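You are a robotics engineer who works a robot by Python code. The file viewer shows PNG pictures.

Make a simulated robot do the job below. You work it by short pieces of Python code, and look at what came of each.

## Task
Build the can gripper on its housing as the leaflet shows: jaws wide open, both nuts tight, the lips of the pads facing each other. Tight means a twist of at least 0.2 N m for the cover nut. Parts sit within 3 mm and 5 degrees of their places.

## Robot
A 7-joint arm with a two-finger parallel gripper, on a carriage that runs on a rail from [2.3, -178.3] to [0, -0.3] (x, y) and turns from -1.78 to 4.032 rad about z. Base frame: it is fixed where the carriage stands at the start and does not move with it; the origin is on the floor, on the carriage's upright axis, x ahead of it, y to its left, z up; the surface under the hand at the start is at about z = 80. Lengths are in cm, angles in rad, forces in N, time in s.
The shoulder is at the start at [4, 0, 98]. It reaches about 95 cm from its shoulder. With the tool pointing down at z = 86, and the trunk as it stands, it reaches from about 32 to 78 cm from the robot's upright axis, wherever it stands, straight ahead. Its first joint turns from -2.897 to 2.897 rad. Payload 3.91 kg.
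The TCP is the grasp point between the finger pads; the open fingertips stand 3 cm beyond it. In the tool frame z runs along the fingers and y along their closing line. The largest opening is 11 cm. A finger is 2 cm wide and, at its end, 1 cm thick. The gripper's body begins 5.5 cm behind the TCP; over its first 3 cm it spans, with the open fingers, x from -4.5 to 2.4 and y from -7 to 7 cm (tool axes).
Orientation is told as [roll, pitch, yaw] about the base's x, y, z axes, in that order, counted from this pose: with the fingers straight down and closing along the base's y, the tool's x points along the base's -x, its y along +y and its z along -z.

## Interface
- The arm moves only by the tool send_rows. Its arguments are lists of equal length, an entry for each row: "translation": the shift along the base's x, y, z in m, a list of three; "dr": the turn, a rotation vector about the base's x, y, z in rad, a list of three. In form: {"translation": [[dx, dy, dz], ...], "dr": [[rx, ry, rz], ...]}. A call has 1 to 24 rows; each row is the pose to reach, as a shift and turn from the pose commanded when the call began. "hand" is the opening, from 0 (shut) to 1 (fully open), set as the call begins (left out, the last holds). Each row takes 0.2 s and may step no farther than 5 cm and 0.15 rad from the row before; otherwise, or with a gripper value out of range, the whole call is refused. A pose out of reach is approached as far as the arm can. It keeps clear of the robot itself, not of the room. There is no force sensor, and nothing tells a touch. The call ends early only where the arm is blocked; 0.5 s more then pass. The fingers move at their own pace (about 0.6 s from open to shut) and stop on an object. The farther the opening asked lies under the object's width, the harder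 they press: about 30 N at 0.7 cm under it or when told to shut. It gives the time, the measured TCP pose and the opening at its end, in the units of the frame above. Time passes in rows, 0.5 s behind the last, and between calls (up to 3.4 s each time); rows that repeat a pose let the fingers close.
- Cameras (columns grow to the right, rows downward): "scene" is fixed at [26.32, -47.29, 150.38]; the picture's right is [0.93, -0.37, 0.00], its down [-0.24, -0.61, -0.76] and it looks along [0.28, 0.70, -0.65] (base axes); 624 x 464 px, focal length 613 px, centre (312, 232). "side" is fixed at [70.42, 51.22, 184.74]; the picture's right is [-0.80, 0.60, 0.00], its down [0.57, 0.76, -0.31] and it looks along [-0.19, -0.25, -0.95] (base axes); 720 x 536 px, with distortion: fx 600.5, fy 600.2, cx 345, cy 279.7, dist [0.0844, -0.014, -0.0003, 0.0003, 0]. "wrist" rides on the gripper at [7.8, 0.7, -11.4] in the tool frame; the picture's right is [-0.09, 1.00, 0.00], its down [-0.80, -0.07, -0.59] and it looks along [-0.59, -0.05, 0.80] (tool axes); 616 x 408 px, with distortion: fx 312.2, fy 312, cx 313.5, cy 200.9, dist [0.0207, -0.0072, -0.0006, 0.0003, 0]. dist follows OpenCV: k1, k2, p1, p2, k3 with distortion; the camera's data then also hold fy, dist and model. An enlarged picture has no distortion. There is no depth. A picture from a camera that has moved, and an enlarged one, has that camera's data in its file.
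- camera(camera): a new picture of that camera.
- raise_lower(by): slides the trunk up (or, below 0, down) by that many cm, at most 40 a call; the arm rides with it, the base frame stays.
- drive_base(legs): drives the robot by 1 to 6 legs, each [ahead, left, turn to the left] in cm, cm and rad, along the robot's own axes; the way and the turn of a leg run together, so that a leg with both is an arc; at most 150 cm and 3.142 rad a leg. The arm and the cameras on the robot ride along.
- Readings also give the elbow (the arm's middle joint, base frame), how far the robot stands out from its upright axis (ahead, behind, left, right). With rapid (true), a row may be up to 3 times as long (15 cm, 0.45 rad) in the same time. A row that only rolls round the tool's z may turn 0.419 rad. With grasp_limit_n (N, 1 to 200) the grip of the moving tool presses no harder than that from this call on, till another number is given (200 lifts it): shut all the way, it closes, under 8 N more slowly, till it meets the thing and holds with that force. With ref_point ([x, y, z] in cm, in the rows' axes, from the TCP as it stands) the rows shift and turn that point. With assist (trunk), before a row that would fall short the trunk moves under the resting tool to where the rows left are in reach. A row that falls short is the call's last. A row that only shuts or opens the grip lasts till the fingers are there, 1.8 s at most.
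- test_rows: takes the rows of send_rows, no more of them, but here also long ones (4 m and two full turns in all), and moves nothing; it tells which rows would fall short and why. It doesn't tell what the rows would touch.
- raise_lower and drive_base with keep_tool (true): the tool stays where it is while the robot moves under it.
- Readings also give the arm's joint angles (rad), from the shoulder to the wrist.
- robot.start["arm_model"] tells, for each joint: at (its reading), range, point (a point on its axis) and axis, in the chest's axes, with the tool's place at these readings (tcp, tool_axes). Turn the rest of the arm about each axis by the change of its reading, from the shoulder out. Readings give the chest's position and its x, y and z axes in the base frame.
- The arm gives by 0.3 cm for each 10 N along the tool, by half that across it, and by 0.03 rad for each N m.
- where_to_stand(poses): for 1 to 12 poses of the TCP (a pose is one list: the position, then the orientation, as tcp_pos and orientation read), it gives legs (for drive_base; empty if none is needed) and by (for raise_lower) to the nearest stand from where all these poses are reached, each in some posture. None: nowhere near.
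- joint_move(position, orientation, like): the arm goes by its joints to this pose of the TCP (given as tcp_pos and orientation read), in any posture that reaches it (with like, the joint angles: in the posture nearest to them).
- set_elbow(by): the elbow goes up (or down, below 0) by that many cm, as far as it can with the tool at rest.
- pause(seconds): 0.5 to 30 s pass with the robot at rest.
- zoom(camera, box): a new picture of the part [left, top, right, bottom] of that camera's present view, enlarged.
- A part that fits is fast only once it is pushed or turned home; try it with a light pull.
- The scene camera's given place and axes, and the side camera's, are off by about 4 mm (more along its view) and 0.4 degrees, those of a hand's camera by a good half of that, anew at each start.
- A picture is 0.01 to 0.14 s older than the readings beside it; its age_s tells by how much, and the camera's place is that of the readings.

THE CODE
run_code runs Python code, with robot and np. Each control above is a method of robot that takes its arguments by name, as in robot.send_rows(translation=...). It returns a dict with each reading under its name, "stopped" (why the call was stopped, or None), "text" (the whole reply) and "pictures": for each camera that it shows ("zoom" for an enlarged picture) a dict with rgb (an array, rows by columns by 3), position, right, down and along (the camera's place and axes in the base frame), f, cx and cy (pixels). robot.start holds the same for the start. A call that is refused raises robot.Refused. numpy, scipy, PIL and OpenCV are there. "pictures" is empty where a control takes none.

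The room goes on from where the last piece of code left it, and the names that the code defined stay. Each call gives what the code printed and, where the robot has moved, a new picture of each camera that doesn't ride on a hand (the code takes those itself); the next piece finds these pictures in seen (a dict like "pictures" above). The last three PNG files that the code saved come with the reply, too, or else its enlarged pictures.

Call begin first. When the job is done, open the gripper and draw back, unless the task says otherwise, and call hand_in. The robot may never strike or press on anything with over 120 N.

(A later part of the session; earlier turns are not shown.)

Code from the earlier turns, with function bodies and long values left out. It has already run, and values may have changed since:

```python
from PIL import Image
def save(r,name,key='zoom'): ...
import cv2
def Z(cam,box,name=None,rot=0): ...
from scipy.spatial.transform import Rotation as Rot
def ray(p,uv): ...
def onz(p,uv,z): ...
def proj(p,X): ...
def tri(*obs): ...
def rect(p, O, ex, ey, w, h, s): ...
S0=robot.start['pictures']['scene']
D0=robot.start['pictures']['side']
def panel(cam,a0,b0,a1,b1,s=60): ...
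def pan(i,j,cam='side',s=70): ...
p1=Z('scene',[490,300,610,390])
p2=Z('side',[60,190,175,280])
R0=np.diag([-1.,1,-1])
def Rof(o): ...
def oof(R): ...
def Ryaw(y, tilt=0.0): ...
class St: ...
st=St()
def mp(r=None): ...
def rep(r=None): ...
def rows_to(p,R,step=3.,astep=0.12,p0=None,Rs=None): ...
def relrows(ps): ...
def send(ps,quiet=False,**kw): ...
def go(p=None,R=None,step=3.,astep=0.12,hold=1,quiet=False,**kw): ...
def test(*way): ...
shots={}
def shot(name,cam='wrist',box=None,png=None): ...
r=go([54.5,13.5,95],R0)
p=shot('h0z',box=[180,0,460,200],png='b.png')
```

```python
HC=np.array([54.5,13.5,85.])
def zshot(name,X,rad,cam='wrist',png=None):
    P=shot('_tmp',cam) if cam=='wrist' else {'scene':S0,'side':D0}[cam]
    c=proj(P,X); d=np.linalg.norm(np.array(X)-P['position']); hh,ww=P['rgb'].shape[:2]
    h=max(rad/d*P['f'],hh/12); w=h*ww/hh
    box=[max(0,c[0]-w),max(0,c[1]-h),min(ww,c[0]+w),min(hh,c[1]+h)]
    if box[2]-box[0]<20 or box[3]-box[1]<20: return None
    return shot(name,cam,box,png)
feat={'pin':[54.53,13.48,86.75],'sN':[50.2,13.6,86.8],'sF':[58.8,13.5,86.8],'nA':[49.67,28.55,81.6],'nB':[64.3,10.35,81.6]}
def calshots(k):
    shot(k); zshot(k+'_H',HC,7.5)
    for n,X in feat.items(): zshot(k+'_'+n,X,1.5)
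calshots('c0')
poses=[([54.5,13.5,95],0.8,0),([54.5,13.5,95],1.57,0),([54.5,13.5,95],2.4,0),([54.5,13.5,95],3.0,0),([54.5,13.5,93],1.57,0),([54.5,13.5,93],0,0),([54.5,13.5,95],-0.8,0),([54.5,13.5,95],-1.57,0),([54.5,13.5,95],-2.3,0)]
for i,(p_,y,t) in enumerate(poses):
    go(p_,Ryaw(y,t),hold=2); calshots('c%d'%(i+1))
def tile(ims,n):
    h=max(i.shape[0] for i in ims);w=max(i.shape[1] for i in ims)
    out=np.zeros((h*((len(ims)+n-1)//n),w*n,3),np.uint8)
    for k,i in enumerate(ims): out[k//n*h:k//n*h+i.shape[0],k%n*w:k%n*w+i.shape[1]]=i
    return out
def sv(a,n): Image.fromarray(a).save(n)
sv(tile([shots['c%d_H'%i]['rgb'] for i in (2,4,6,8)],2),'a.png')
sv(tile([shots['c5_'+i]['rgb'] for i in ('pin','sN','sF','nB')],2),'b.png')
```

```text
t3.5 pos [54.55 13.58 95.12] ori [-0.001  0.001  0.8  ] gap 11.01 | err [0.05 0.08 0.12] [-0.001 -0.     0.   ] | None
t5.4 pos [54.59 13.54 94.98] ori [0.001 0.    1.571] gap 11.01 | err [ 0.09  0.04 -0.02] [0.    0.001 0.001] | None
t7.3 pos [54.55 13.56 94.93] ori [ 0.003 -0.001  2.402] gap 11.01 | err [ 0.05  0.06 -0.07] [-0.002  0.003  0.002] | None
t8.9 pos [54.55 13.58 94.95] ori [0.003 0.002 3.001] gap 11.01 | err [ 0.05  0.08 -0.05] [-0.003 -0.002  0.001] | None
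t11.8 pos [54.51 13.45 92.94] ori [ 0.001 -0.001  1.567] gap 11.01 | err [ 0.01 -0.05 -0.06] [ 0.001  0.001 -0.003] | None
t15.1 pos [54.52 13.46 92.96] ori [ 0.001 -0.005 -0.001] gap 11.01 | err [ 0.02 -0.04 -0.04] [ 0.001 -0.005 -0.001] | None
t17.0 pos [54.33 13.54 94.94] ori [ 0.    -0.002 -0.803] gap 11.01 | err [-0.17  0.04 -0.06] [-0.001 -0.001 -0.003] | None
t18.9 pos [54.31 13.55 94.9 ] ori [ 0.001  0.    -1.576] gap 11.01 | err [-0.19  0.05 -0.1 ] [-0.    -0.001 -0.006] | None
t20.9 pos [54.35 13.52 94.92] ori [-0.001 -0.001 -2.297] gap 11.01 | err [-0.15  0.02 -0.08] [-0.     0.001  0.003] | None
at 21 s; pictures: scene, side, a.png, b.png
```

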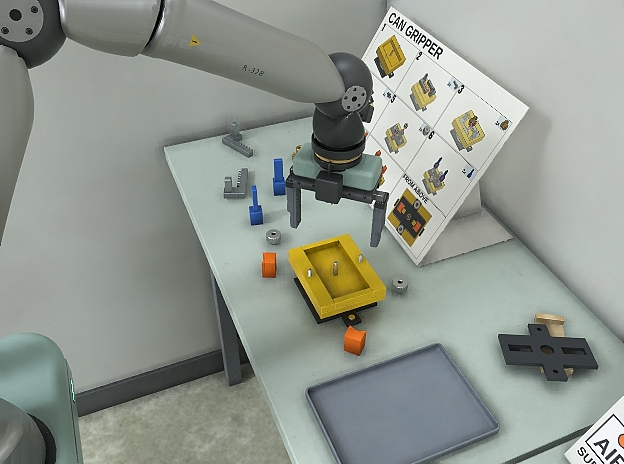

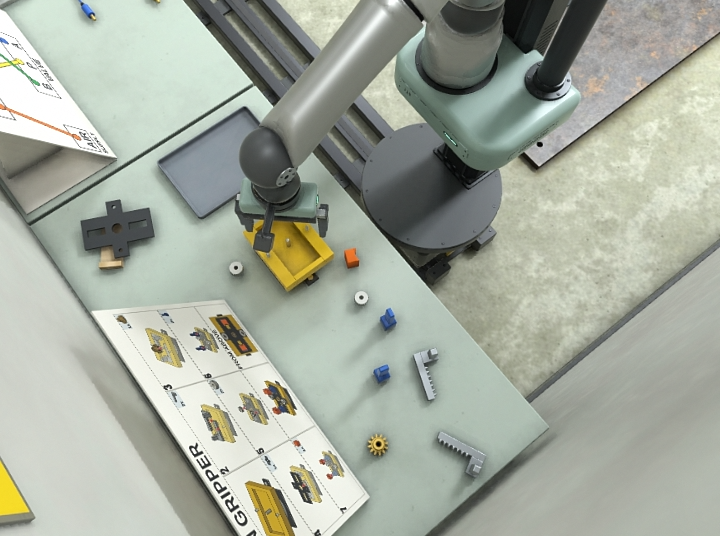

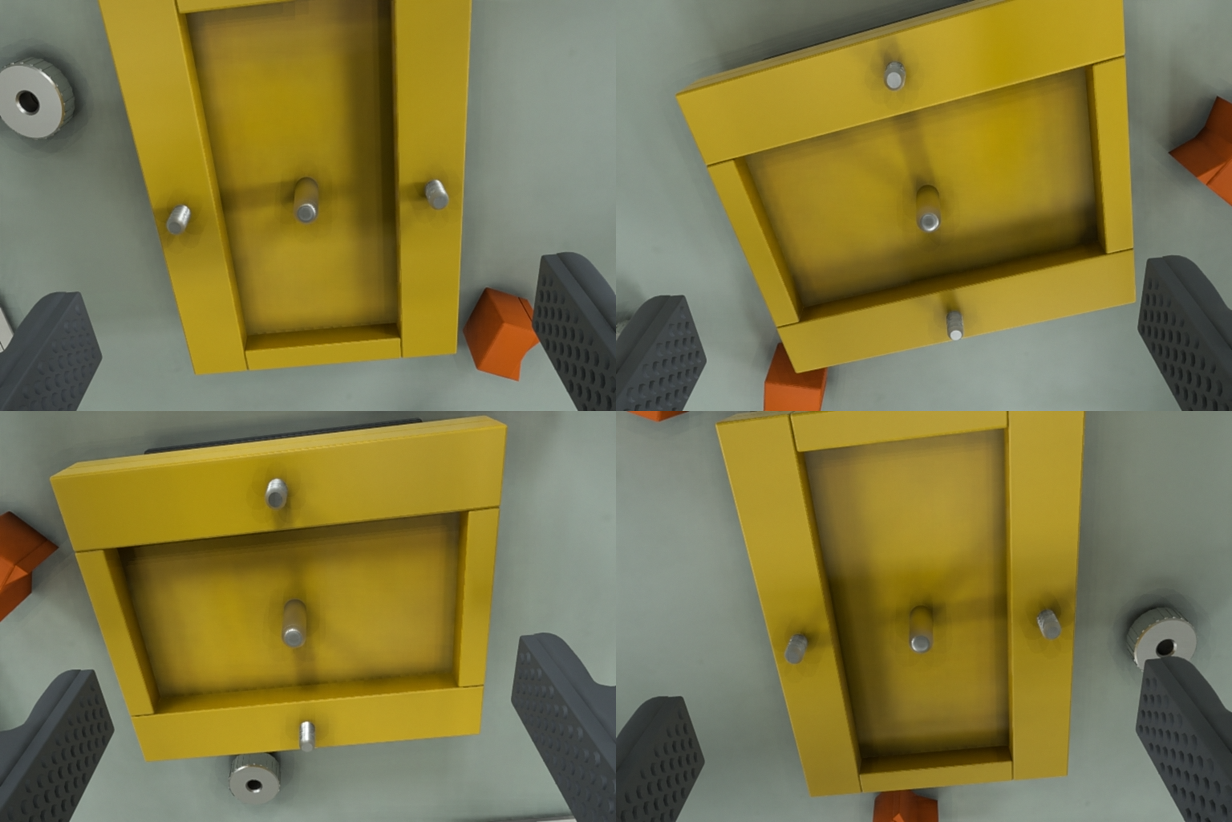

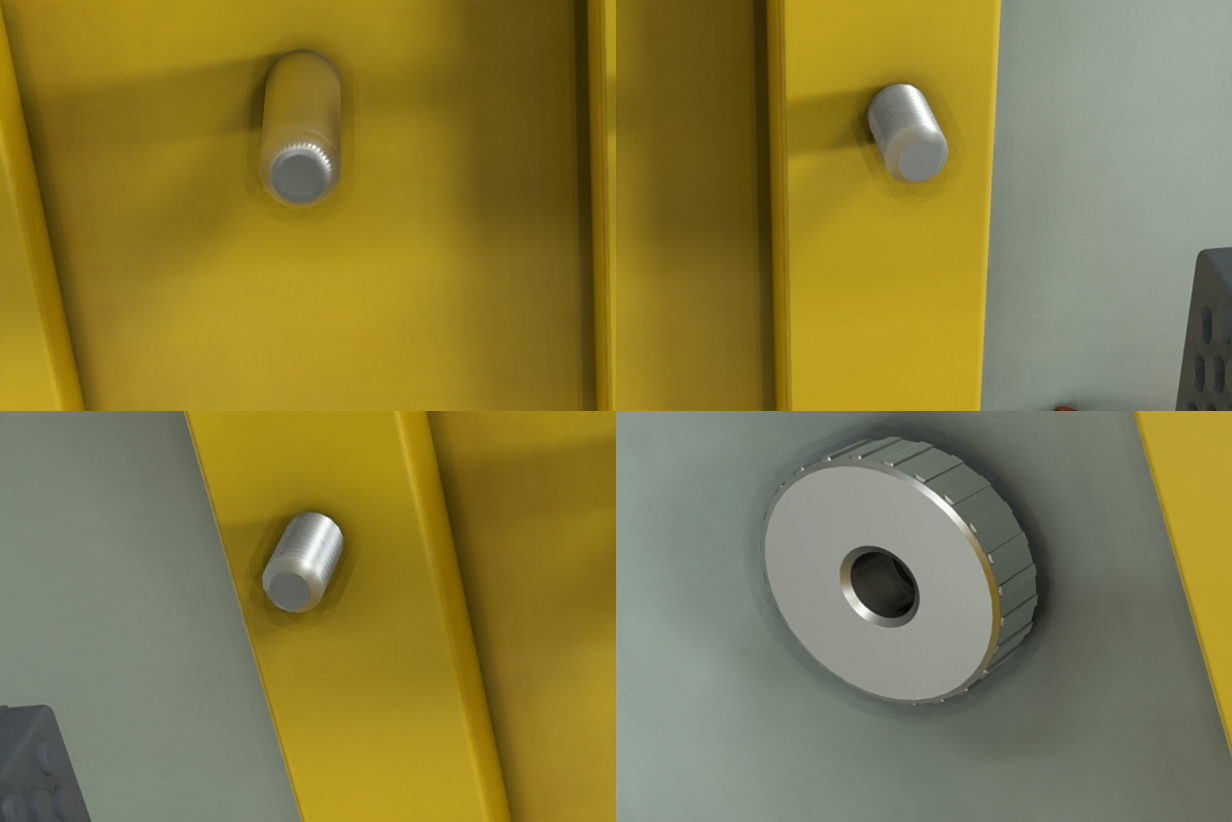

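```python
def top(p,X,half,s):
    # top view: image right = base -y, image down = base -x
    O=np.array(X,float)+np.array([half,half,0])
    return rect(p,O,[0,-1,0],[-1,0,0],2*half,2*half,s)
def topinv(X,half,s,uv):
    return np.array(X,float)+np.array([half-uv[1]/s,half-uv[0]/s,0])
go([45,0,108],Ryaw(0),hold=2)
for cam in('scene','side'):
    for n,X in feat.items(): zshot(cam+'_'+n,X,1.5,cam)
    zshot(cam+'_H',HC,7.5,cam)
views=['c%d'%i for i in range(10)]+['scene','side']
ims=[]
for n,X in feat.items():
    for k in views:
        p=shots.get(k+'_'+n); h=0.8 if n[0]!='n' else 2.0
        ims.append(top(p,X,h,60/h) if p is not None else np.zeros((120,120,3),np.uint8))
sv(tile(ims,12),'a.png')
```

```text
t25.4 pos [ 44.9    0.05 108.04] ori [ 0.003  0.    -0.001] gap 11.01 | err [-0.1   0.05  0.04] [ 0.003 -0.    -0.001] | None
at 25 s; pictures: scene, side, a.png
```

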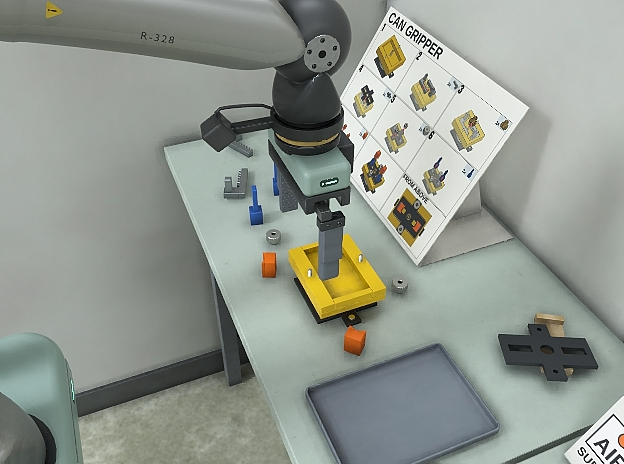

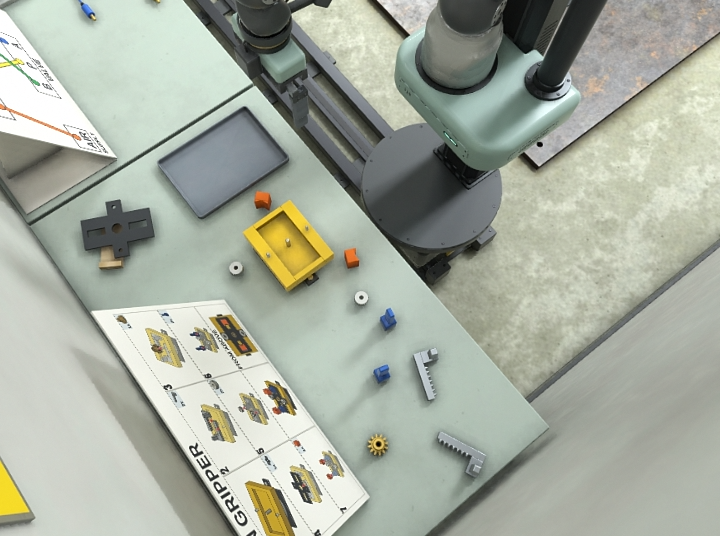

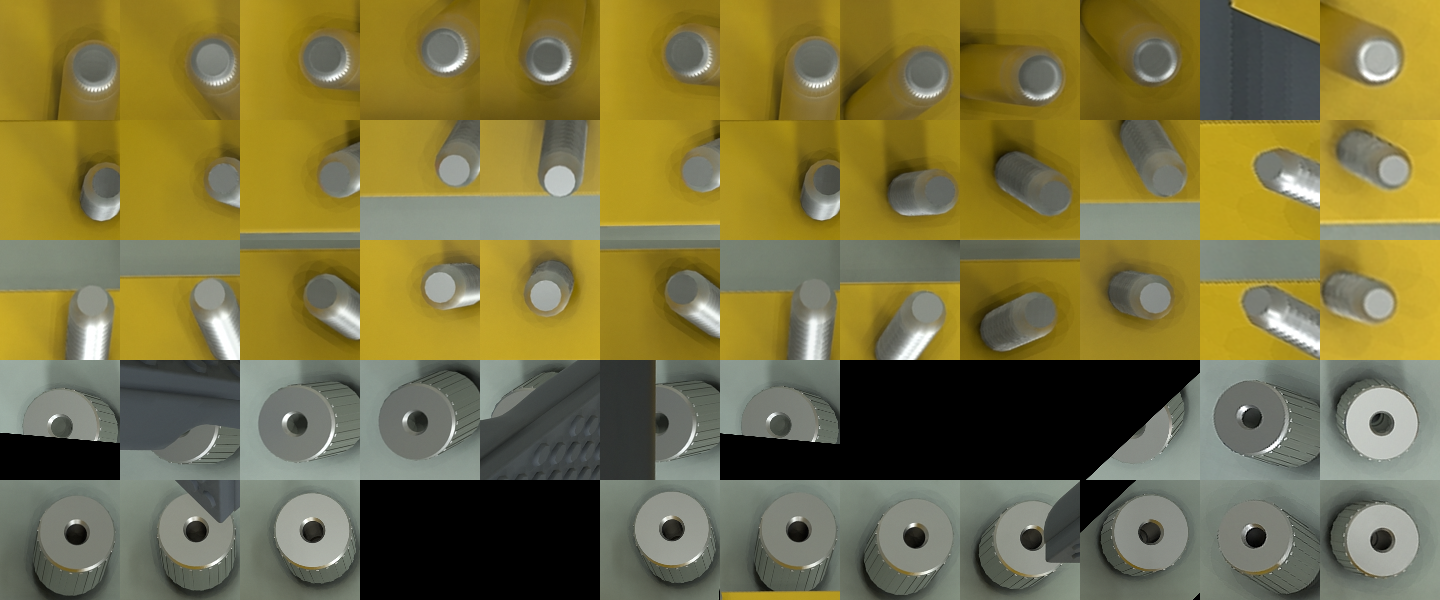

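```python
from scipy.optimize import least_squares, minimize
from scipy.ndimage import map_coordinates, gaussian_filter
def circfit(p,X,rads,search=0.06,s=None,arc=None,dr=0.012):
    # refine the centre of concentric circles lying in the level plane through X
    half=max(rads)+search+0.15; s=s or 150
    im=top(p,X,half,s).astype(float); valid=im.sum(2)>0
    im=np.stack([gaussian_filter(im[...,c],1.2) for c in range(3)],-1)
    th=np.linspace(0,2*np.pi,90,endpoint=False); cs,sn=np.cos(th),np.sin(th)
    def score(c,k=0):
        t=0
        for r in rads:
            a=np.stack([map_coordinates(im[...,j],[c[1]+(r+k-dr)*s*sn,c[0]+(r+k-dr)*s*cs],order=1) for j in range(3)],-1)
            b=np.stack([map_coordinates(im[...,j],[c[1]+(r+k+dr)*s*sn,c[0]+(r+k+dr)*s*cs],order=1) for j in range(3)],-1)
            t+=np.sqrt(np.minimum(np.linalg.norm(a-b,axis=1),60)).mean()
        return t
    g=np.arange(-search,search+1e-6,0.015)*s+half*s
    best=max(((score((u,v)),u,v) for u in g for v in g))
    o=minimize(lambda c:-score(c[:2],c[2]/s),[best[1],best[2],0],method='Nelder-Mead',options=dict(xatol=0.05,fatol=1e-3,initial_simplex=np.array([best[1],best[2],0])+np.vstack([np.zeros(3),np.eye(3)])))
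    vis=im.astype(np.uint8).copy()
    for r in rads:
        for t_ in th[::5]: cv2.circle(vis,(int(round(o.x[0]+(r*s+o.x[2])*np.cos(t_))),int(round(o.x[1]+(r*s+o.x[2])*np.sin(t_)))),max(1,int(half*s/60)),(255,0,0),-1)
    return topinv(X,half,s,o.x[:2]),o.x[2]/s,cv2.resize(vis,(120,120),interpolation=cv2.INTER_AREA)
seeds={'pin':[(94,65),(92,60),(85,57),(85,50),(68,57),(85,54),(96,61),(86,73),(79,77),(76,59),None,(59,57)],
'sN':[(105,60),(104,58),(95,58),(93,50),(79,61),(97,54),(107,58),(100,70),(95,77),(86,60),(70,43),(75,49)],
'sF':[(91,60),(89,54),(81,51),(80,47),(65,55),(81,46),(94,55),(87,66),(79,68),(75,57),(60,60),(61,62)],
'nA':[None,None,(55,64),(56,62),None,None,None,None,None,None,(50,57),(62,63)],
'nB':[(75,53),(76,50),(73,51),None,None,(72,48),(77,51),(74,55),(71,57),(70,52),(53,57),(60,60)]}
obs=[];ims=[]
for n,X in feat.items():
    for k,sd in zip(views,seeds[n]):
        if sd is None: ims.append(np.zeros((120,120,3),np.uint8));continue
        p=shots[k+'_'+n]; h=0.8 if n[0]!='n' else 2.0
        X0=topinv(X,h,60/h,sd)
        c,dr_,vis=circfit(p,X0,[0.2] if n[0]!='n' else [0.42,1.21],search=0.045 if n[0]!='n' else 0.075)
        obs.append((k,n,p,proj(p,c)));ims.append(vis); print(k,n,c,round(dr_,3),end=' ; ')
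sv(tile(ims,12),'a.png')
```

```text
c0 pin [54.436 13.029 86.75 ] 0.002 ; c1 pin [54.541 13.052 86.75 ] 0.015 ; c2 pin [54.568 13.139 86.75 ] 0.001 ; c3 pin [54.674 13.163 86.75 ] 0.001 ; c4 pin [54.558 13.375 86.75 ] 0.004 ; c5 pin [54.597 13.115 86.75 ] 0.018 ; c6 pin [54.493 13.003 86.75 ] 0.009 ; c7 pin [54.367 13.133 86.75 ] 0.015 ; c8 pin [54.295 13.233 86.75 ] 0.019 ; c9 pin [54.529 13.286 86.75 ] 0.019 ; side pin [54.54  13.502 86.75 ] 0.003 ; c0 sN [50.166 12.976 86.8  ] 0.002 ; c1 sN [50.226 13.025 86.8  ] 0.003 ; c2 sN [50.246 13.14  86.8  ] 0.004 ; c3 sN [50.335 13.148 86.8  ] 0.003 ; c4 sN [50.19  13.338 86.8  ] 0.003 ; c5 sN [50.318 13.104 86.8  ] 0.004 ; c6 sN [50.207 12.961 86.8  ] 0.003 ; c7 sN [50.055 13.072 86.8  ] 0.003 ; c8 sN [49.968 13.14  86.8  ] 0.02 ; c9 sN [50.188 13.228 86.8  ] 0.013 ; scene sN [50.393 13.496 86.8  ] -0.003 ; side sN [50.335 13.425 86.8  ] -0.004 ; c0 sF [58.796 13.073 86.8  ] 0.004 ; c1 sF [58.885 13.111 86.8  ] 0.005 ; c2 sF [58.89  13.214 86.8  ] 0.002 ; c3 sF [58.977 13.241 86.8  ] 0.007 ; c4 sF [58.867 13.433 86.8  ] 0.007 ; c5 sF [58.956 13.217 86.8  ] 0.012 ; c6 sF [58.883 13.039 86.8  ] 0.006 ; c7 sF [58.705 13.14  86.8  ] 0.005 ; c8 sF [58.652 13.228 86.8  ] 0.014 ; c9 sF [58.834 13.303 86.8  ] 0.004 ; scene sF [58.788 13.557 86.8  ] -0.003 ; side sF [58.755 13.525 86.8  ] -0.004 ; c2 nA [49.55  28.741 81.6  ] 0.013 ; c3 nA [49.599 28.725 81.6  ] 0.013 ; scene nA [49.776 28.923 81.6  ] -0.007 ; side nA [49.571 28.51  81.6  ] -0.014 ; c0 nB [64.567  9.801 81.6  ] 0.014 ; c1 nB [64.665  9.828 81.6  ] 0.018 ; c2 nB [64.642  9.95  81.6  ] 0.017 ; c5 nB [64.701  9.971 81.6  ] 0.015 ; c6 nB [64.665  9.741 81.6  ] 0.018 ; c7 nB [64.453  9.838 81.6  ] 0.015 ; c8 nB [64.381  9.936 81.6  ] 0.016 ; c9 nB [64.572  9.995 81.6  ]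 0.018 ; scene nB [64.453 10.582 81.6  ] -0.006 ; side nB [64.305 10.274 81.6  ] -0.014 ;
at 25 s; pictures: a.png
```

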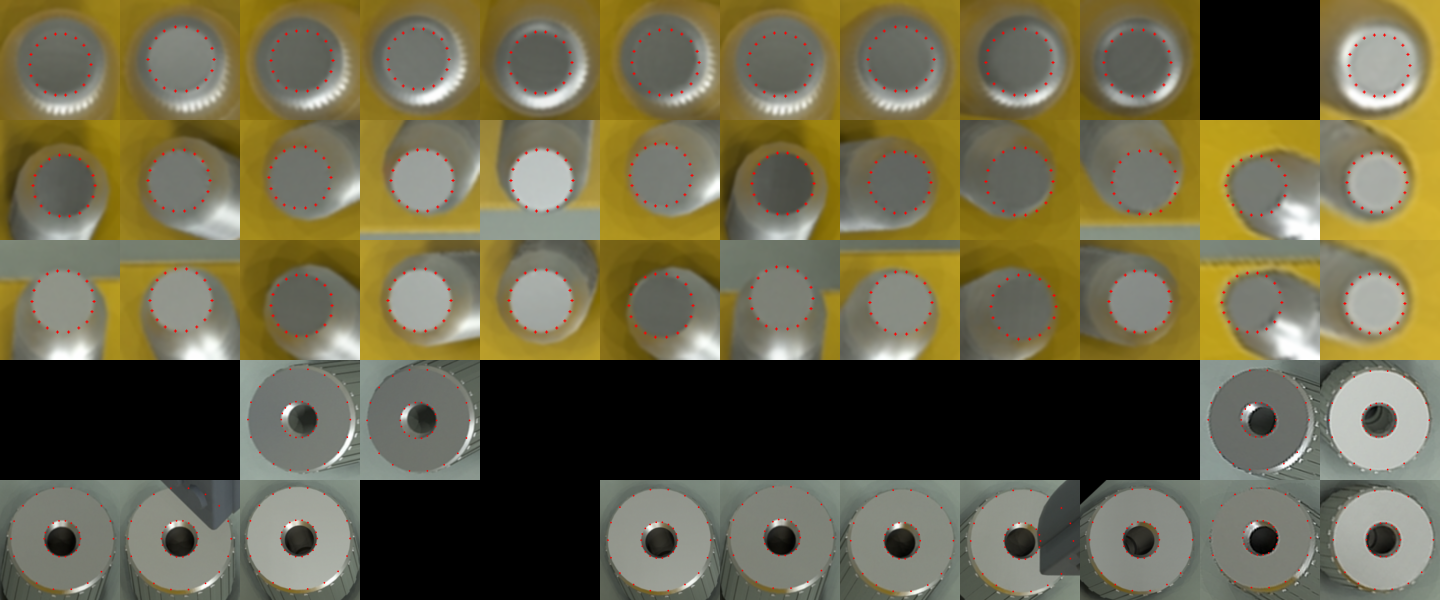

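```python
def camM(p): return np.stack([p['right'],p['down'],p['along']],1)
def setcam(p,pos,M):
    q=dict(p); q['position']=pos; q['right'],q['down'],q['along']=M[:,0],M[:,1],M[:,2]; return q
def orth(M):
    u,_,vt=np.linalg.svd(M); return u@vt
WS=[shots['c%d'%i] for i in range(10)]
print(np.array([p['R'].T@(p['position']-p['tcp']) for p in WS]))
Wt=np.mean([p['R'].T@(p['position']-p['tcp']) for p in WS],0); WM=orth(np.mean([p['R'].T@camM(p) for p in WS],0))
def wcam(p,x,e=np.zeros(6),use='read'):
    if use=='read':
        R=orth(camM(p))@WM.T; t=p['position']-R@Wt
    else: t,R=p['cp'],p['cR']
    t=t+e[:3]; R=Rot.from_rotvec(e[3:]).as_matrix()@R
    return setcam(p,t+R@(Wt+x[:3]),R@Rot.from_rotvec(x[3:]).as_matrix()@WM)
names=list(feat)
def solve(use,sp=0.04,sr=0.001):
    wv=views[:10]
    def res(v,raw=False):
        x=v[:6];P=v[6:21].reshape(5,3);E=v[21:].reshape(-1,6);r=[]
        for k,n,p,uv in obs:
            if k not in wv: continue
            q=wcam(p,x,E[wv.index(k)],use);X=P[names.index(n)]
            r+=list((proj(q,X)-uv)/p['f']*np.linalg.norm(X-q['position'])/0.01)
        if raw: return np.array(r)*0.01
        return np.concatenate([r,x[:3]/0.25,x[3:]/0.004,E[:,:3].ravel()/sp,E[:,3:].ravel()/sr])
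    v0=np.concatenate([np.zeros(6),np.ravel(list(feat.values())),np.zeros(60)])
    o=least_squares(res,v0);v=o.x
    sd=np.sqrt(np.diag(np.linalg.inv(o.jac.T@o.jac)))
    print(use,'cost',o.cost,'rms',res(v,True).std());print(v[:6],sd[:6]);print(v[6:21].reshape(5,3),sd[6:9]);E=v[21:].reshape(-1,6).copy();E[:,3:]*=100;print(E)
    return v
v=solve('read');v2=solve('cmd',0.08,0.002)
```

```text
[[  7.98    0.74  -11.28 ]
 [  7.875   0.98  -11.313]
 [  7.65    0.983 -11.539]
 [  7.593   0.758 -11.515]
 [  7.562   0.564 -11.573]
 [  7.562   0.873 -11.457]
 [  7.943   0.854 -11.549]
 [  7.862   0.774 -11.586]
 [  7.923   0.64  -11.549]
 [  7.874   0.675 -11.589]]
read cost 25.244288525177552 rms 0.005130346499148391
[-0.028  0.126  0.005 -0.    -0.001 -0.   ] [0.127 0.038 0.25  0.001 0.002 0.004]
[[54.499 13.174 86.733]
 [50.193 13.133 86.87 ]
 [58.817 13.221 86.879]
 [49.512 28.555 81.857]
 [64.504  9.963 81.794]] [0.014 0.016 0.398]
[[-0.014  0.018  0.032 -0.017  0.002 -0.078]
 [ 0.026 -0.004 -0.017  0.031 -0.001  0.033]
 [ 0.06  -0.027  0.007 -0.012 -0.068  0.072]
 [-0.032  0.053  0.025  0.043  0.02  -0.002]
 [ 0.004 -0.073 -0.041 -0.035 -0.016 -0.028]
 [ 0.013 -0.021  0.045 -0.047  0.015 -0.109]
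 [-0.04   0.037 -0.031  0.031  0.049  0.034]
 [ 0.003 -0.001  0.013  0.006 -0.019  0.087]
 [ 0.059 -0.001 -0.033 -0.029 -0.067 -0.03 ]
 [-0.079  0.018  0.     0.028  0.082  0.021]]
cmd cost 15.985772209616323 rms 0.004689483678327531
[-0.112  0.022 -0.001 -0.    -0.003 -0.   ] [0.181 0.047 0.25  0.001 0.002 0.004]
[[54.658 13.047 87.026]
 [50.409 13.003 87.167]
 [58.921 13.094 87.164]
 [49.708 28.384 82.115]
 [64.537  9.888 82.14 ]] [0.027 0.028 0.518]
[[ 0.051 -0.001 -0.042  0.084  0.178  0.029]
 [-0.016  0.029 -0.052  0.016 -0.002 -0.046]
 [ 0.034 -0.034  0.051  0.034 -0.046  0.081]
 [-0.019 -0.011 -0.01  -0.051 -0.061  0.217]
 [ 0.007  0.008 -0.003  0.005 -0.012  0.017]
 [-0.02   0.006 -0.006 -0.003  0.125 -0.166]
 [-0.018  0.002  0.031 -0.034 -0.085 -0.132]
 [ 0.    -0.004  0.056 -0.115 -0.129 -0.131]
 [-0.025  0.001 -0.051 -0.123 -0.039 -0.179]
 [ 0.005  0.005  0.026  0.185  0.065  0.311]]
at 25 s; pictures: none, as the robot has not moved
```

```python
def chk():
    r=robot.camera(camera='wrist'); p=r['pictures']['wrist']
    print(r['text'][:200].replace('\n',' | '))
    if 'tcp_pos' in r:
        t,R=mp(r); print('  cam in tool',R.T@(p['position']-t))
    print('  from cam',p['position']-orth(camM(p))@WM.T@Wt,oof(orth(camM(p))@WM.T),'cmd',st.p)
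chk()
r=robot.pause(seconds=1);st.last=r;rep();chk()
r=robot.pause(seconds=2);st.last=r;rep();chk()
go([54.5,13.5,96],hold=1);chk()
r=robot.pause(seconds=1);st.last=r;rep();chk()
r=robot.pause(seconds=2);st.last=r;rep();chk()
for p in WS:
    R=orth(camM(p))@WM.T; print(p['position']-R@Wt-p['cp'],p['tcp']-p['cp'],Rot.from_matrix(R@p['cR'].T).as_rotvec()*100,Rot.from_matrix(p['R']@p['cR'].T).as_rotvec()*100)
```

```text
taken
  from cam [ 44.783  -0.013 107.898] [ 0.002 -0.002 -0.002] cmd [ 45.   0. 108.]
t26.4 pos [ 44.92   0.07 108.03] ori [ 0.003  0.001 -0.003] gap 11.01 | err [-0.08  0.07  0.03] [ 0.003  0.001 -0.003] | None
taken
  from cam [ 44.799   0.005 107.887] [ 0.002 -0.002 -0.004] cmd [ 45.   0. 108.]
t28.4 pos [ 44.92   0.07 108.03] ori [ 0.003  0.001 -0.003] gap 11.01 | err [-0.08  0.07  0.03] [ 0.003  0.001 -0.003] | None
taken
  from cam [ 44.8     0.005 107.887] [ 0.002 -0.002 -0.004] cmd [ 45.   0. 108.]
t30.3 pos [54.44 13.62 96.07] ori [ 0.002  0.001 -0.005] gap 11.01 | err [-0.06  0.12  0.07] [ 0.002  0.001 -0.005] | None
taken
  from cam [54.446 13.574 95.998] [ 0.002 -0.001 -0.004] cmd [54.5 13.5 96. ]
t31.3 pos [54.42 13.61 96.09] ori [ 0.002  0.001 -0.003] gap 11.01 | err [-0.08  0.11  0.09] [ 0.002  0.001 -0.003] | None
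taken
  from cam [54.424 13.553 96.013] [ 0.002 -0.001 -0.004] cmd [54.5 13.5 96. ]
t33.3 pos [54.42 13.61 96.08] ori [ 0.002  0.001 -0.003] gap 11.01 | err [-0.08  0.11  0.08] [ 0.002  0.001 -0.003] | None
taken
  from cam [54.424 13.563 96.013] [ 0.002 -0.001 -0.004] cmd [54.5 13.5 96. ]
[-0.091  0.023 -0.098] [0.11 0.05 0.12] [0.097 0.034 0.073] [0. 0. 0.]
[-0.139  0.134 -0.06 ] [0.05 0.08 0.12] [-0.227 -0.099 -0.105] [-0.141 -0.002  0.   ]
[-0.095  0.157  0.015] [ 0.09  0.04 -0.02] [-0.123  0.056 -0.015] [0.  0.1 0.1]
[-0.076  0.17  -0.067] [ 0.05  0.06 -0.07] [-0.395  0.217  0.378] [-0.154  0.276  0.2  ]
[-0.153  0.334  0.038] [ 0.05  0.08 -0.05] [-0.32  -0.011  0.048] [-0.325 -0.156  0.1  ]
[-0.101  0.169 -0.101] [ 0.01 -0.05 -0.06] [ 0.067  0.141 -0.06 ] [ 0.1  0.1 -0.3]
[-0.148  0.002  0.01 ] [ 0.02 -0.04 -0.04] [ 0.042 -0.459 -0.363] [ 0.1 -0.5 -0.1]
[-0.231  0.074  0.04 ] [-0.17  0.04 -0.06] [-0.215 -0.239 -0.453] [-0.144 -0.139 -0.3  ]
[-0.33   0.151 -0.018] [-0.19  0.05 -0.1 ] [-0.333  0.078 -0.293] [-0.  -0.1 -0.6]
[-0.155  0.174 -0.   ] [-0.15  0.02 -0.08] [ 0.054 -0.039  0.19 ] [-0.008  0.141  0.3  ]
at 33 s; pictures: scene, side
```

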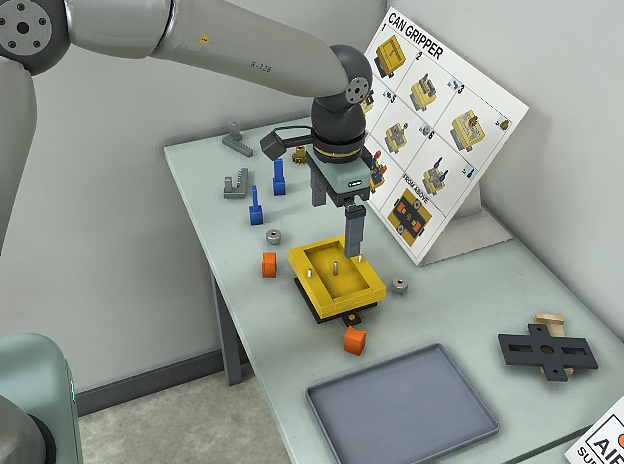

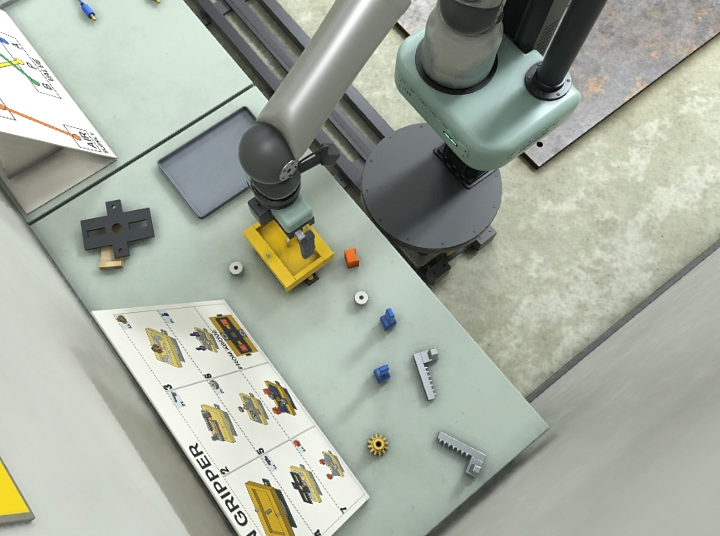

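```python
feat={n:v[6+3*i:9+3*i].tolist() for i,n in enumerate(names)}
def Rt(y,ry=0,rx=0): return Rot.from_euler('z',y).as_matrix()@Rot.from_euler('yx',[ry,rx]).as_matrix()@R0
poses=[([54.5,19,95],Rt(0)),([54.5,7,95],Rt(0)),([52,13,102],Rt(0)),([55,13,94],Rt(0,0.4)),([54,13,95],Rt(0,-0.35)),([54.5,13,95],Rt(0,0,0.35)),([54.5,13,95],Rt(0,0,-0.35)),
([60,12,95],Rt(1.57)),([49,12,95],Rt(1.57)),([55,20,100],Rt(1.57)),([55,13,94],Rt(1.57,0.35)),([57,13,96],Rt(-1.57,-0.3))]
for i,(p_,R_) in enumerate(poses):
    go(p_,R_,hold=3); calshots('c%d'%(i+10))
ims=[];obs2=[]
for n in ('pin','sN','sF','nB'):
    for k in ['c%d'%i for i in range(10,22)]:
        p=shots.get(k+'_'+n)
        if p is None: ims.append(np.zeros((120,120,3),np.uint8));continue
        q=wcam(p,v[:6])
        c,dr_,vis=circfit(q,feat[n],[0.2] if n[0]!='n' else [0.42,1.21],search=0.24,s=100)
        obs2.append((k,n,p,proj(q,c)));ims.append(vis)
sv(tile(ims,12),'a.png')
```

```text
t34.4 pos [54.46 19.06 95.17] ori [ 0.002  0.001 -0.003] gap 11.01 | err [-0.04  0.06  0.17] [ 0.002  0.001 -0.003] | None
t35.9 pos [54.55  7.01 94.99] ori [ 0.002  0.001 -0.003] gap 11.01 | err [ 0.05  0.01 -0.01] [ 0.002  0.001 -0.003] | None
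t37.4 pos [ 51.96  13.01 101.97] ori [ 0.002  0.001 -0.003] gap 11.01 | err [-0.04  0.01 -0.03] [ 0.002  0.001 -0.003] | None
t38.9 pos [54.89 13.   94.05] ori [0.005 0.4   0.006] gap 11.01 | err [-0.11  0.    0.05] [0.005 0.    0.004] | None
t41.0 pos [53.94 13.09 95.13] ori [ 0.004 -0.346  0.003] gap 11.01 | err [-0.06  0.09  0.13] [0.004 0.004 0.004] | None
t42.7 pos [54.47 13.07 95.03] ori [0.35  0.001 0.   ] gap 11.01 | err [-0.03  0.07  0.03] [-0.     0.001  0.   ] | None
t44.6 pos [54.5  13.09 95.03] ori [-0.352  0.001 -0.002] gap 11.01 | err [0.   0.09 0.03] [-0.002  0.001 -0.002] | None
t48.1 pos [59.93 12.06 95.06] ori [-0.001  0.002  1.571] gap 11.01 | err [-0.07  0.06  0.06] [-0.002 -0.001  0.001] | None
t49.6 pos [48.99 11.98 94.94] ori [-0.003  0.002  1.571] gap 11.01 | err [-0.01 -0.02 -0.06] [-0.002 -0.003  0.001] | None
t51.2 pos [ 54.91  20.13 100.1 ] ori [-0.003  0.002  1.571] gap 11.01 | err [-0.09  0.13  0.1 ] [-0.002 -0.003  0.001] | None
t52.6 pos [54.93 13.02 94.08] ori [0.001 0.347 1.57 ] gap 11.01 | err [-0.07  0.02  0.08] [ 0.003  0.001 -0.   ] | None
t59.3 pos [56.96 13.07 96.02] ori [ 0.003 -0.301 -1.567] gap 11.01 | err [-0.04  0.07  0.02] [-0.001 -0.003  0.004] | None
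at 59 s; pictures: scene, side, a.png
```

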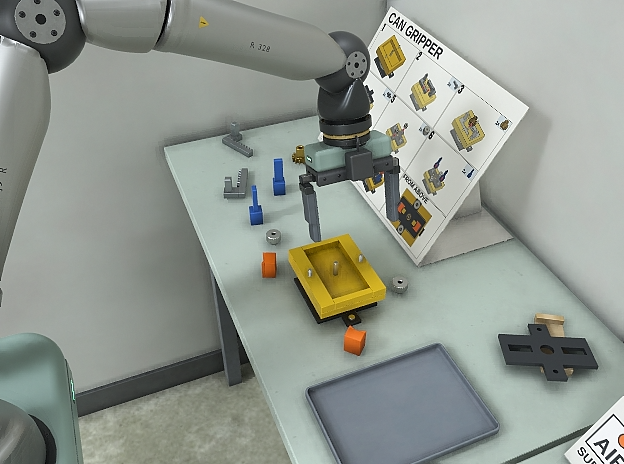

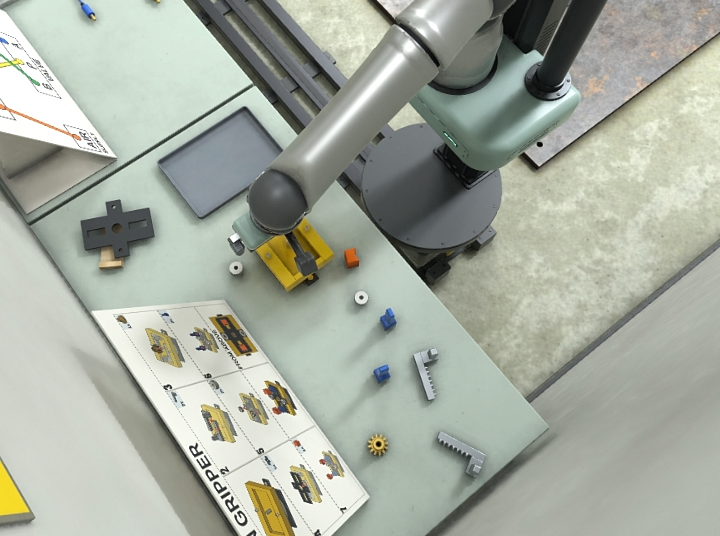

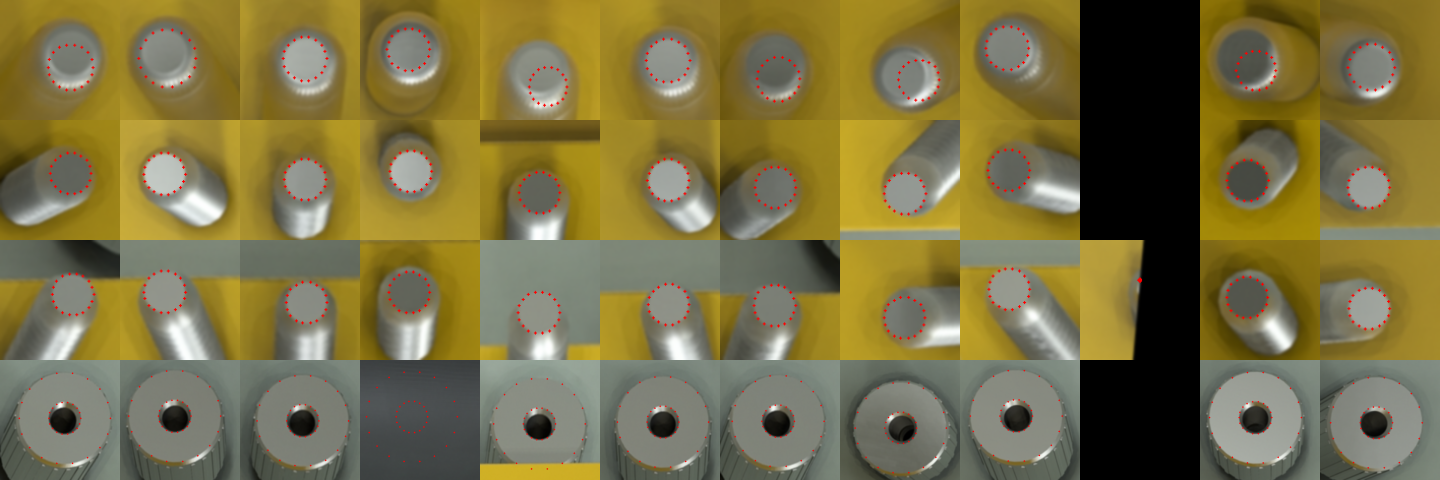

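```python
bad={('c%d'%i,'pin') for i in (10,11,14,16,17,20)}|{('c19','sF'),('c13','nB'),('c14','nB')}
OB=[o for o in obs+obs2 if (o[0],o[1]) not in bad and o[0][0]=='c' and o[0]!='c19']
wv=sorted({o[0] for o in OB},key=lambda s:int(s[1:]))
WS=[shots[k] for k in wv]
Wt=np.mean([p['R'].T@(p['position']-p['tcp']) for p in WS],0); WM=orth(np.mean([p['R'].T@camM(p) for p in WS],0)); print(Wt,WM)
rv=lambda R:Rot.from_matrix(R).as_rotvec()
D1=np.array([np.r_[p['tcp']-p['cp'],rv(p['R']@p['cR'].T)] for p in WS])
D2=np.array([np.r_[p['position']-orth(camM(p))@WM.T@Wt-p['cp'],rv(orth(camM(p))@WM.T@p['cR'].T)] for p in WS])
def solve2(s0=(0.04,0.002),s1=(0.07,0.0015),s2=(0.08,0.0015)):
    w=lambda s:np.repeat(s,3)
    def res(v,raw=False):
        x=v[:6];P=v[6:21].reshape(5,3);off=v[21:24];E=v[24:].reshape(-1,6);r=[]
        for k,n,p,uv in OB:
            q=wcam(p,x,E[wv.index(k)],'cmd');X=P[names.index(n)]
            r+=list((proj(q,X)-uv)/p['f']*np.linalg.norm(X-q['position'])/0.007)
        if raw: return np.array(r)*0.007
        return np.concatenate([r,x[:3]/0.25,x[3:]/0.004,((E-np.r_[off,0,0,0])/w(s0)).ravel(),((E-D1)/w(s1)).ravel(),((E-D2)/w(s2)).ravel()])
    v0=np.concatenate([np.zeros(6),np.ravel(list(feat.values())),np.zeros(3+6*len(wv))])
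    o=least_squares(res,v0);v=o.x
    sd=np.sqrt(np.diag(np.linalg.inv(o.jac.T@o.jac)))
    E=v[24:].reshape(-1,6).copy();k=np.array([1,1,1,100,100,100])
    print('cost',o.cost,'rms',res(v,True).std());print(v[:6]*k,sd[:6]*k);print(v[6:21].reshape(5,3),sd[6:9],'off',v[21:24]);print(E*k);print(E.std(0)*k,(E-D1).std(0)*k,(E-D2).std(0)*k)
    return v
v=solve2()
```

```text
[  7.828   0.763 -11.489] [[-0.088 -0.801 -0.592]
 [ 0.996 -0.071 -0.052]
 [-0.    -0.595  0.804]]
cost 176.24198460524298 rms 0.004602347684968936
[-0.276  0.027  0.668 -0.039 -0.085 -0.16 ] [0.025 0.017 0.048 0.045 0.077 0.159]
[[54.586 13.131 86.615]
 [50.392 13.084 86.738]
 [58.782 13.181 86.742]
 [49.692 28.173 81.791]
 [64.326 10.019 81.785]] [0.012 0.012 0.045] off [-0.081  0.068  0.011]
[[-0.019  0.073 -0.026  0.055  0.138 -0.003]
 [-0.078  0.118 -0.04  -0.114  0.025 -0.017]
 [-0.029  0.07   0.035 -0.079 -0.006  0.09 ]
 [-0.083  0.097 -0.029 -0.22   0.164  0.294]
 [-0.086  0.114 -0.007 -0.243 -0.086  0.032]
 [-0.085  0.094  0.008  0.031  0.123 -0.206]
 [-0.087  0.066  0.027  0.034 -0.343 -0.234]
 [-0.075  0.063  0.044 -0.167 -0.222 -0.256]
 [-0.105  0.069 -0.053 -0.149 -0.038 -0.325]
 [-0.089  0.077  0.003  0.099  0.047  0.291]
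 [-0.089  0.034  0.078  0.101 -0.034 -0.382]
 [-0.075  0.035  0.032  0.108  0.039 -0.313]
 [-0.12   0.031  0.042  0.159 -0.04  -0.357]
 [-0.176  0.009 -0.001  0.354  0.033  0.387]
 [-0.145  0.083  0.009  0.308  0.313  0.343]
 [-0.052  0.052  0.033  0.08   0.124  0.099]
 [-0.023  0.058  0.053 -0.193  0.015 -0.119]
 [-0.035  0.085 -0.007 -0.175 -0.095  0.134]
 [-0.042  0.103 -0.007 -0.106 -0.198  0.083]
 [-0.103  0.046  0.034  0.221  0.168 -0.003]
 [-0.093  0.048  0.012 -0.09  -0.21   0.255]]
[0.038 0.028 0.032 0.169 0.151 0.239] [0.071 0.045 0.077 0.073 0.091 0.091] [0.055 0.072 0.06  0.091 0.072 0.114]
at 59 s; pictures: none, as the robot has not moved
```

```python
WX=v[:6].copy(); OFF=v[21:24].copy(); PTS=dict(zip(names,v[6:21].reshape(5,3))); EE=dict(zip(wv,v[24:].reshape(-1,6)))
# test a free focal length
def resf(u):
    x=u[:6];P=u[6:21].reshape(5,3);off=u[21:24];E=u[24:-1].reshape(-1,6);r=[];w=lambda s:np.repeat(s,3)
    for k,n,p,uv in OB:
        q=wcam(p,x,E[wv.index(k)],'cmd');q['f']=q['f']*(1+u[-1]);X=P[names.index(n)]
        r+=list((proj(q,X)-uv)/p['f']*np.linalg.norm(X-q['position'])/0.007)
    return np.concatenate([r,x[:3]/0.5,x[3:]/0.004,((E-np.r_[off,0,0,0])/w((0.04,0.002))).ravel(),((E-D1)/w((0.07,0.0012))).ravel(),((E-D2)/w((0.07,0.0012))).ravel()])
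o=least_squares(resf,np.r_[v,0]);sd=np.sqrt(np.diag(np.linalg.inv(o.jac.T@o.jac)));print(o.x[:6],o.x[-1],sd[-1],o.x[6:21].reshape(5,3))
def toolcam(p): return setcam(p,Wt+WX[:3],Rot.from_rotvec(WX[3:]).as_matrix()@WM)
go([54.5,13.5,98],Ryaw(0),hold=2)
ims=[]
for hnd in (1,0.3):
    r=go(hand=hnd,hold=5);g=r['finger_gap']
    for sgn in(-1,1):
        P=toolcam(shot('_t'));c=proj(P,[0,sgn*g/2,1.5])
        p=toolcam(shot('f',box=[c[0]-75,c[1]-50,c[0]+75,c[1]+50]));im=p['rgb'].copy()
        q=proj(p,[[1,sgn*g/2,-1],[1,sgn*g/2,3],[-1,sgn*g/2,3],[-1,sgn*g/2,-1]])
        cv2.polylines(im,[np.round(q*16).astype(np.int32)],False,(255,0,0),1,cv2.LINE_AA,4);ims.append(im)
sv(tile(ims,2),'a.png')
```

```text
[-0.267  0.029  0.666 -0.    -0.001 -0.002] 0.001196869976213707 0.0018304295975222998 [[54.576 13.136 86.61 ]
 [50.385 13.088 86.731]
 [58.771 13.186 86.736]
 [49.69  28.144 81.809]
 [64.309 10.027 81.785]]
t62.6 pos [54.39 13.52 97.97] ori [0.006 0.    0.003] gap 11.01 | err [-0.11  0.02 -0.03] [0.006 0.    0.003] | None
t63.9 pos [54.4  13.51 97.96] ori [0.006 0.    0.001] gap 11.01 | err [-0.1   0.01 -0.04] [0.006 0.    0.001] | None
t65.7 pos [54.4  13.51 97.96] ori [0.006 0.    0.001] gap 3.26 | err [-0.1   0.01 -0.04] [0.006 0.    0.001] | None
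at 66 s; pictures: scene, side, a.png
```

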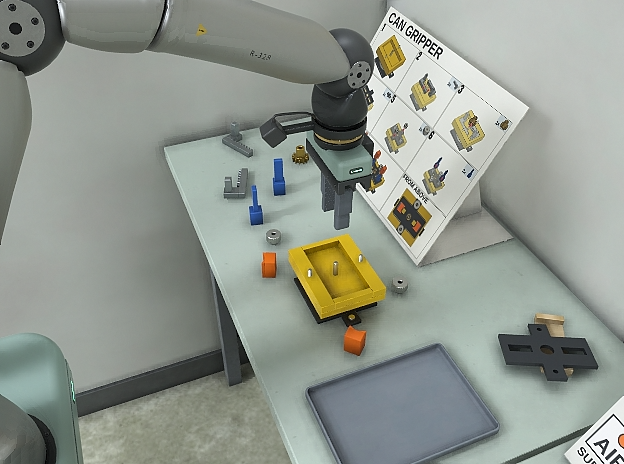

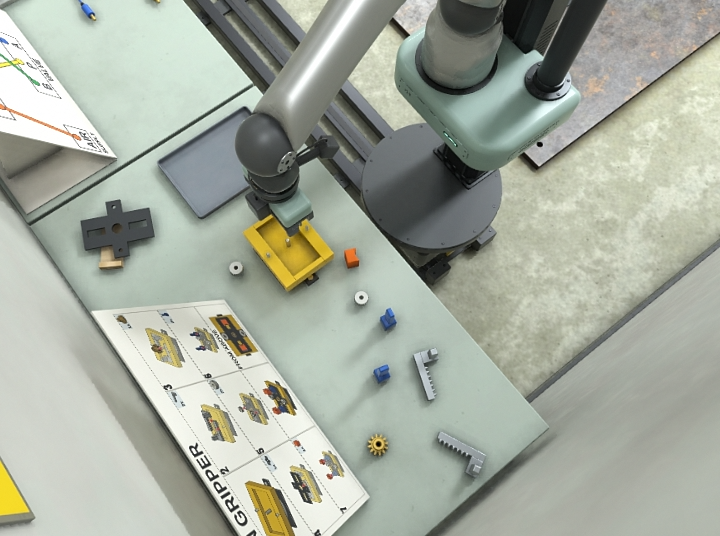

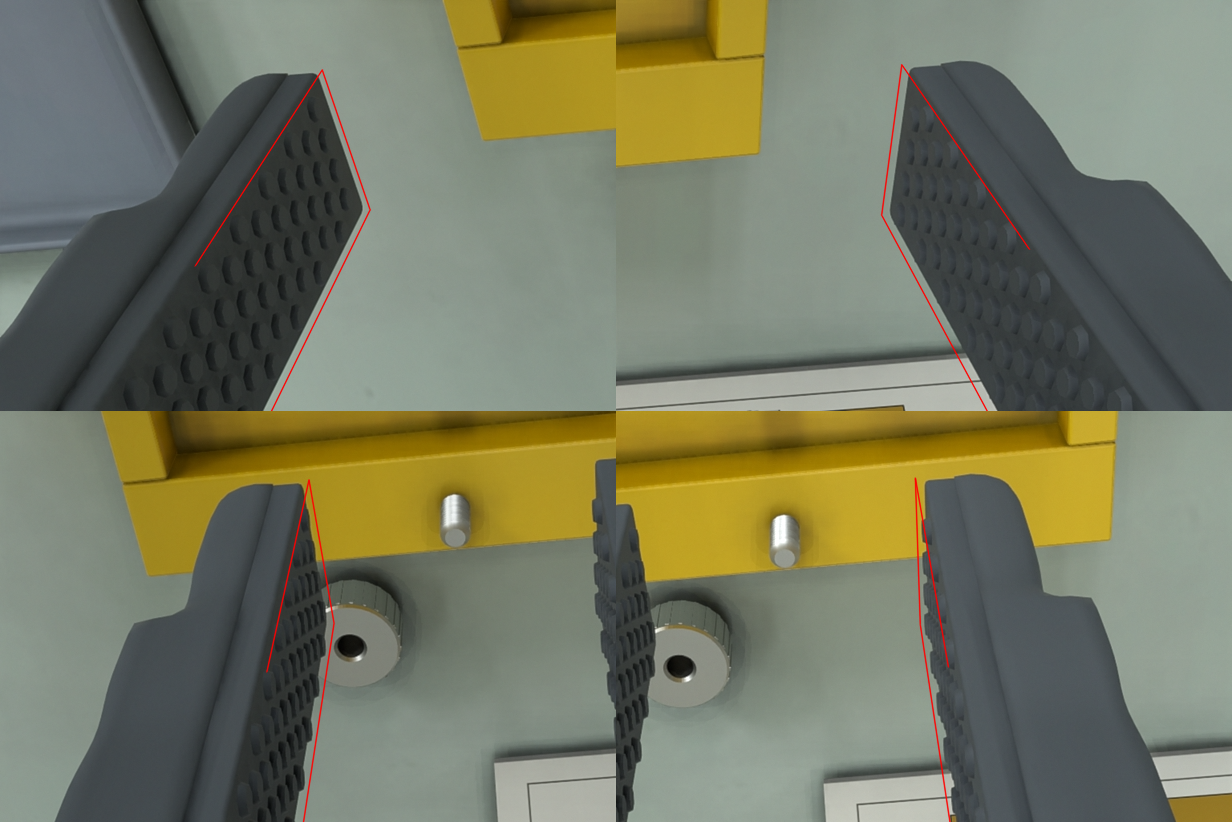

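```python
CT=Wt+WX[:3]; CM=Rot.from_rotvec(WX[3:]).as_matrix()@WM
for k in list(shots):
    b=k.split('_')[0]
    if b in EE: shots[k]=wcam(shots[k],WX,EE[b],'cmd')
st.p=st.p+OFF
FIX={}
def fixcam(p,x): return setcam(p,p['position']+x[:3],Rot.from_rotvec(x[3:]).as_matrix()@orth(camM(p)))
fobs={c:[(p,uv,PTS[n]) for k,n,p,uv in obs if k==c] for c in('scene','side')}
def calfix():
  for c in('scene','side'):
    def res(x): return np.concatenate([(proj(fixcam(p,x),X)-uv)/p['f']*np.linalg.norm(X-p['position'])/0.02 for p,uv,X in fobs[c]]+[x[:3]/0.5,x[3:]/0.007])
    o=least_squares(res,np.zeros(6));FIX[c]=o.x;print(c,o.x,res(o.x)[:-6]*0.02)
calfix()
S0r,D0r=S0,D0
S0,D0=fixcam(S0r,FIX['scene']),fixcam(D0r,FIX['side'])
def shot(name,cam='wrist',box=None,png=None,loaded=False):
    if box is None: r=robot.camera(camera=cam); p=r['pictures'][cam]
    else: r=robot.zoom(camera=cam,box=[int(b) for b in box]); p=r['pictures']['zoom']
    p=dict(p); p['cam']=cam; p['tcp'],p['R']=mp(); p['cp'],p['cR']=st.p.copy(),st.R.copy(); p['box']=box; p['raw']={k:p[k] for k in('position','right','down','along')}
    if cam=='wrist':
        Rc=orth(camM(p))@WM.T; tc=p['position']-Rc@Wt
        t=(0.5*(tc+p['tcp'])) if loaded else 0.64*st.p+0.18*(tc+p['tcp'])
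        R=Rot.from_rotvec((0.5 if loaded else 0.46)*(rv(Rc@st.R.T)+rv(p['R']@st.R.T))).as_matrix()@st.R
        p=setcam(p,t+R@CT,R@CM); p['t'],p['Rt']=t,R
    else: p=fixcam(p,FIX[cam])
    shots[name]=p
    if png: Image.fromarray(p['rgb']).save(png)
    return p
def toolcam(p): return setcam(p,CT,CM)
HC2=(PTS['sN']+PTS['sF'])/2; d=PTS['sF']-PTS['sN']; HY=np.arctan2(d[1],d[0]); print(HC2,HY)
def topv(p,C,yaw,hw,hh,s,grid=1.0):
    # plan view about C: picture up = direction yaw, picture right = yaw-90deg
    u=np.array([np.cos(yaw),np.sin(yaw),0]);r_=np.array([np.sin(yaw),-np.cos(yaw),0])
    im=rect(p,np.array(C)-hw*r_+hh*u,r_,-u,2*hw,2*hh,s)
    if grid:
        ov=im.copy()
        for a in np.arange(-np.floor(hw/grid),np.floor(hw/grid)+1)*grid: cv2.line(ov,(int(round((hw+a)*s)),0),(int(round((hw+a)*s)),im.shape[0]),(255,0,0) if a==0 else (0,255,255),1)
        for a in np.arange(-np.floor(hh/grid),np.floor(hh/grid)+1)*grid: cv2.line(ov,(0,int(round((hh+a)*s))),(im.shape[1],int(round((hh+a)*s))),(255,0,0) if a==0 else (0,255,255),1)
        im=cv2.addWeighted(im,0.65,ov,0.35,0)
    return im
sv(tile([topv(shots[k+'_H'],[HC2[0],HC2[1],85.4],HY,7,6,45) for k in('c0','c4','c2','c8')],2),'a.png')
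```

```text
scene [-0.056 -0.148 -0.158 -0.002 -0.002  0.001] [-0.001  0.006  0.    -0.005  0.001 -0.001 -0.001  0.   ]
side [ 0.041 -0.297 -0.439 -0.002  0.    -0.001] [-0.01   0.007  0.001 -0.001  0.004 -0.004 -0.001  0.     0.005 -0.002]
[54.587 13.132 86.74 ] 0.01152279195619958
at 66 s; pictures: a.png
```

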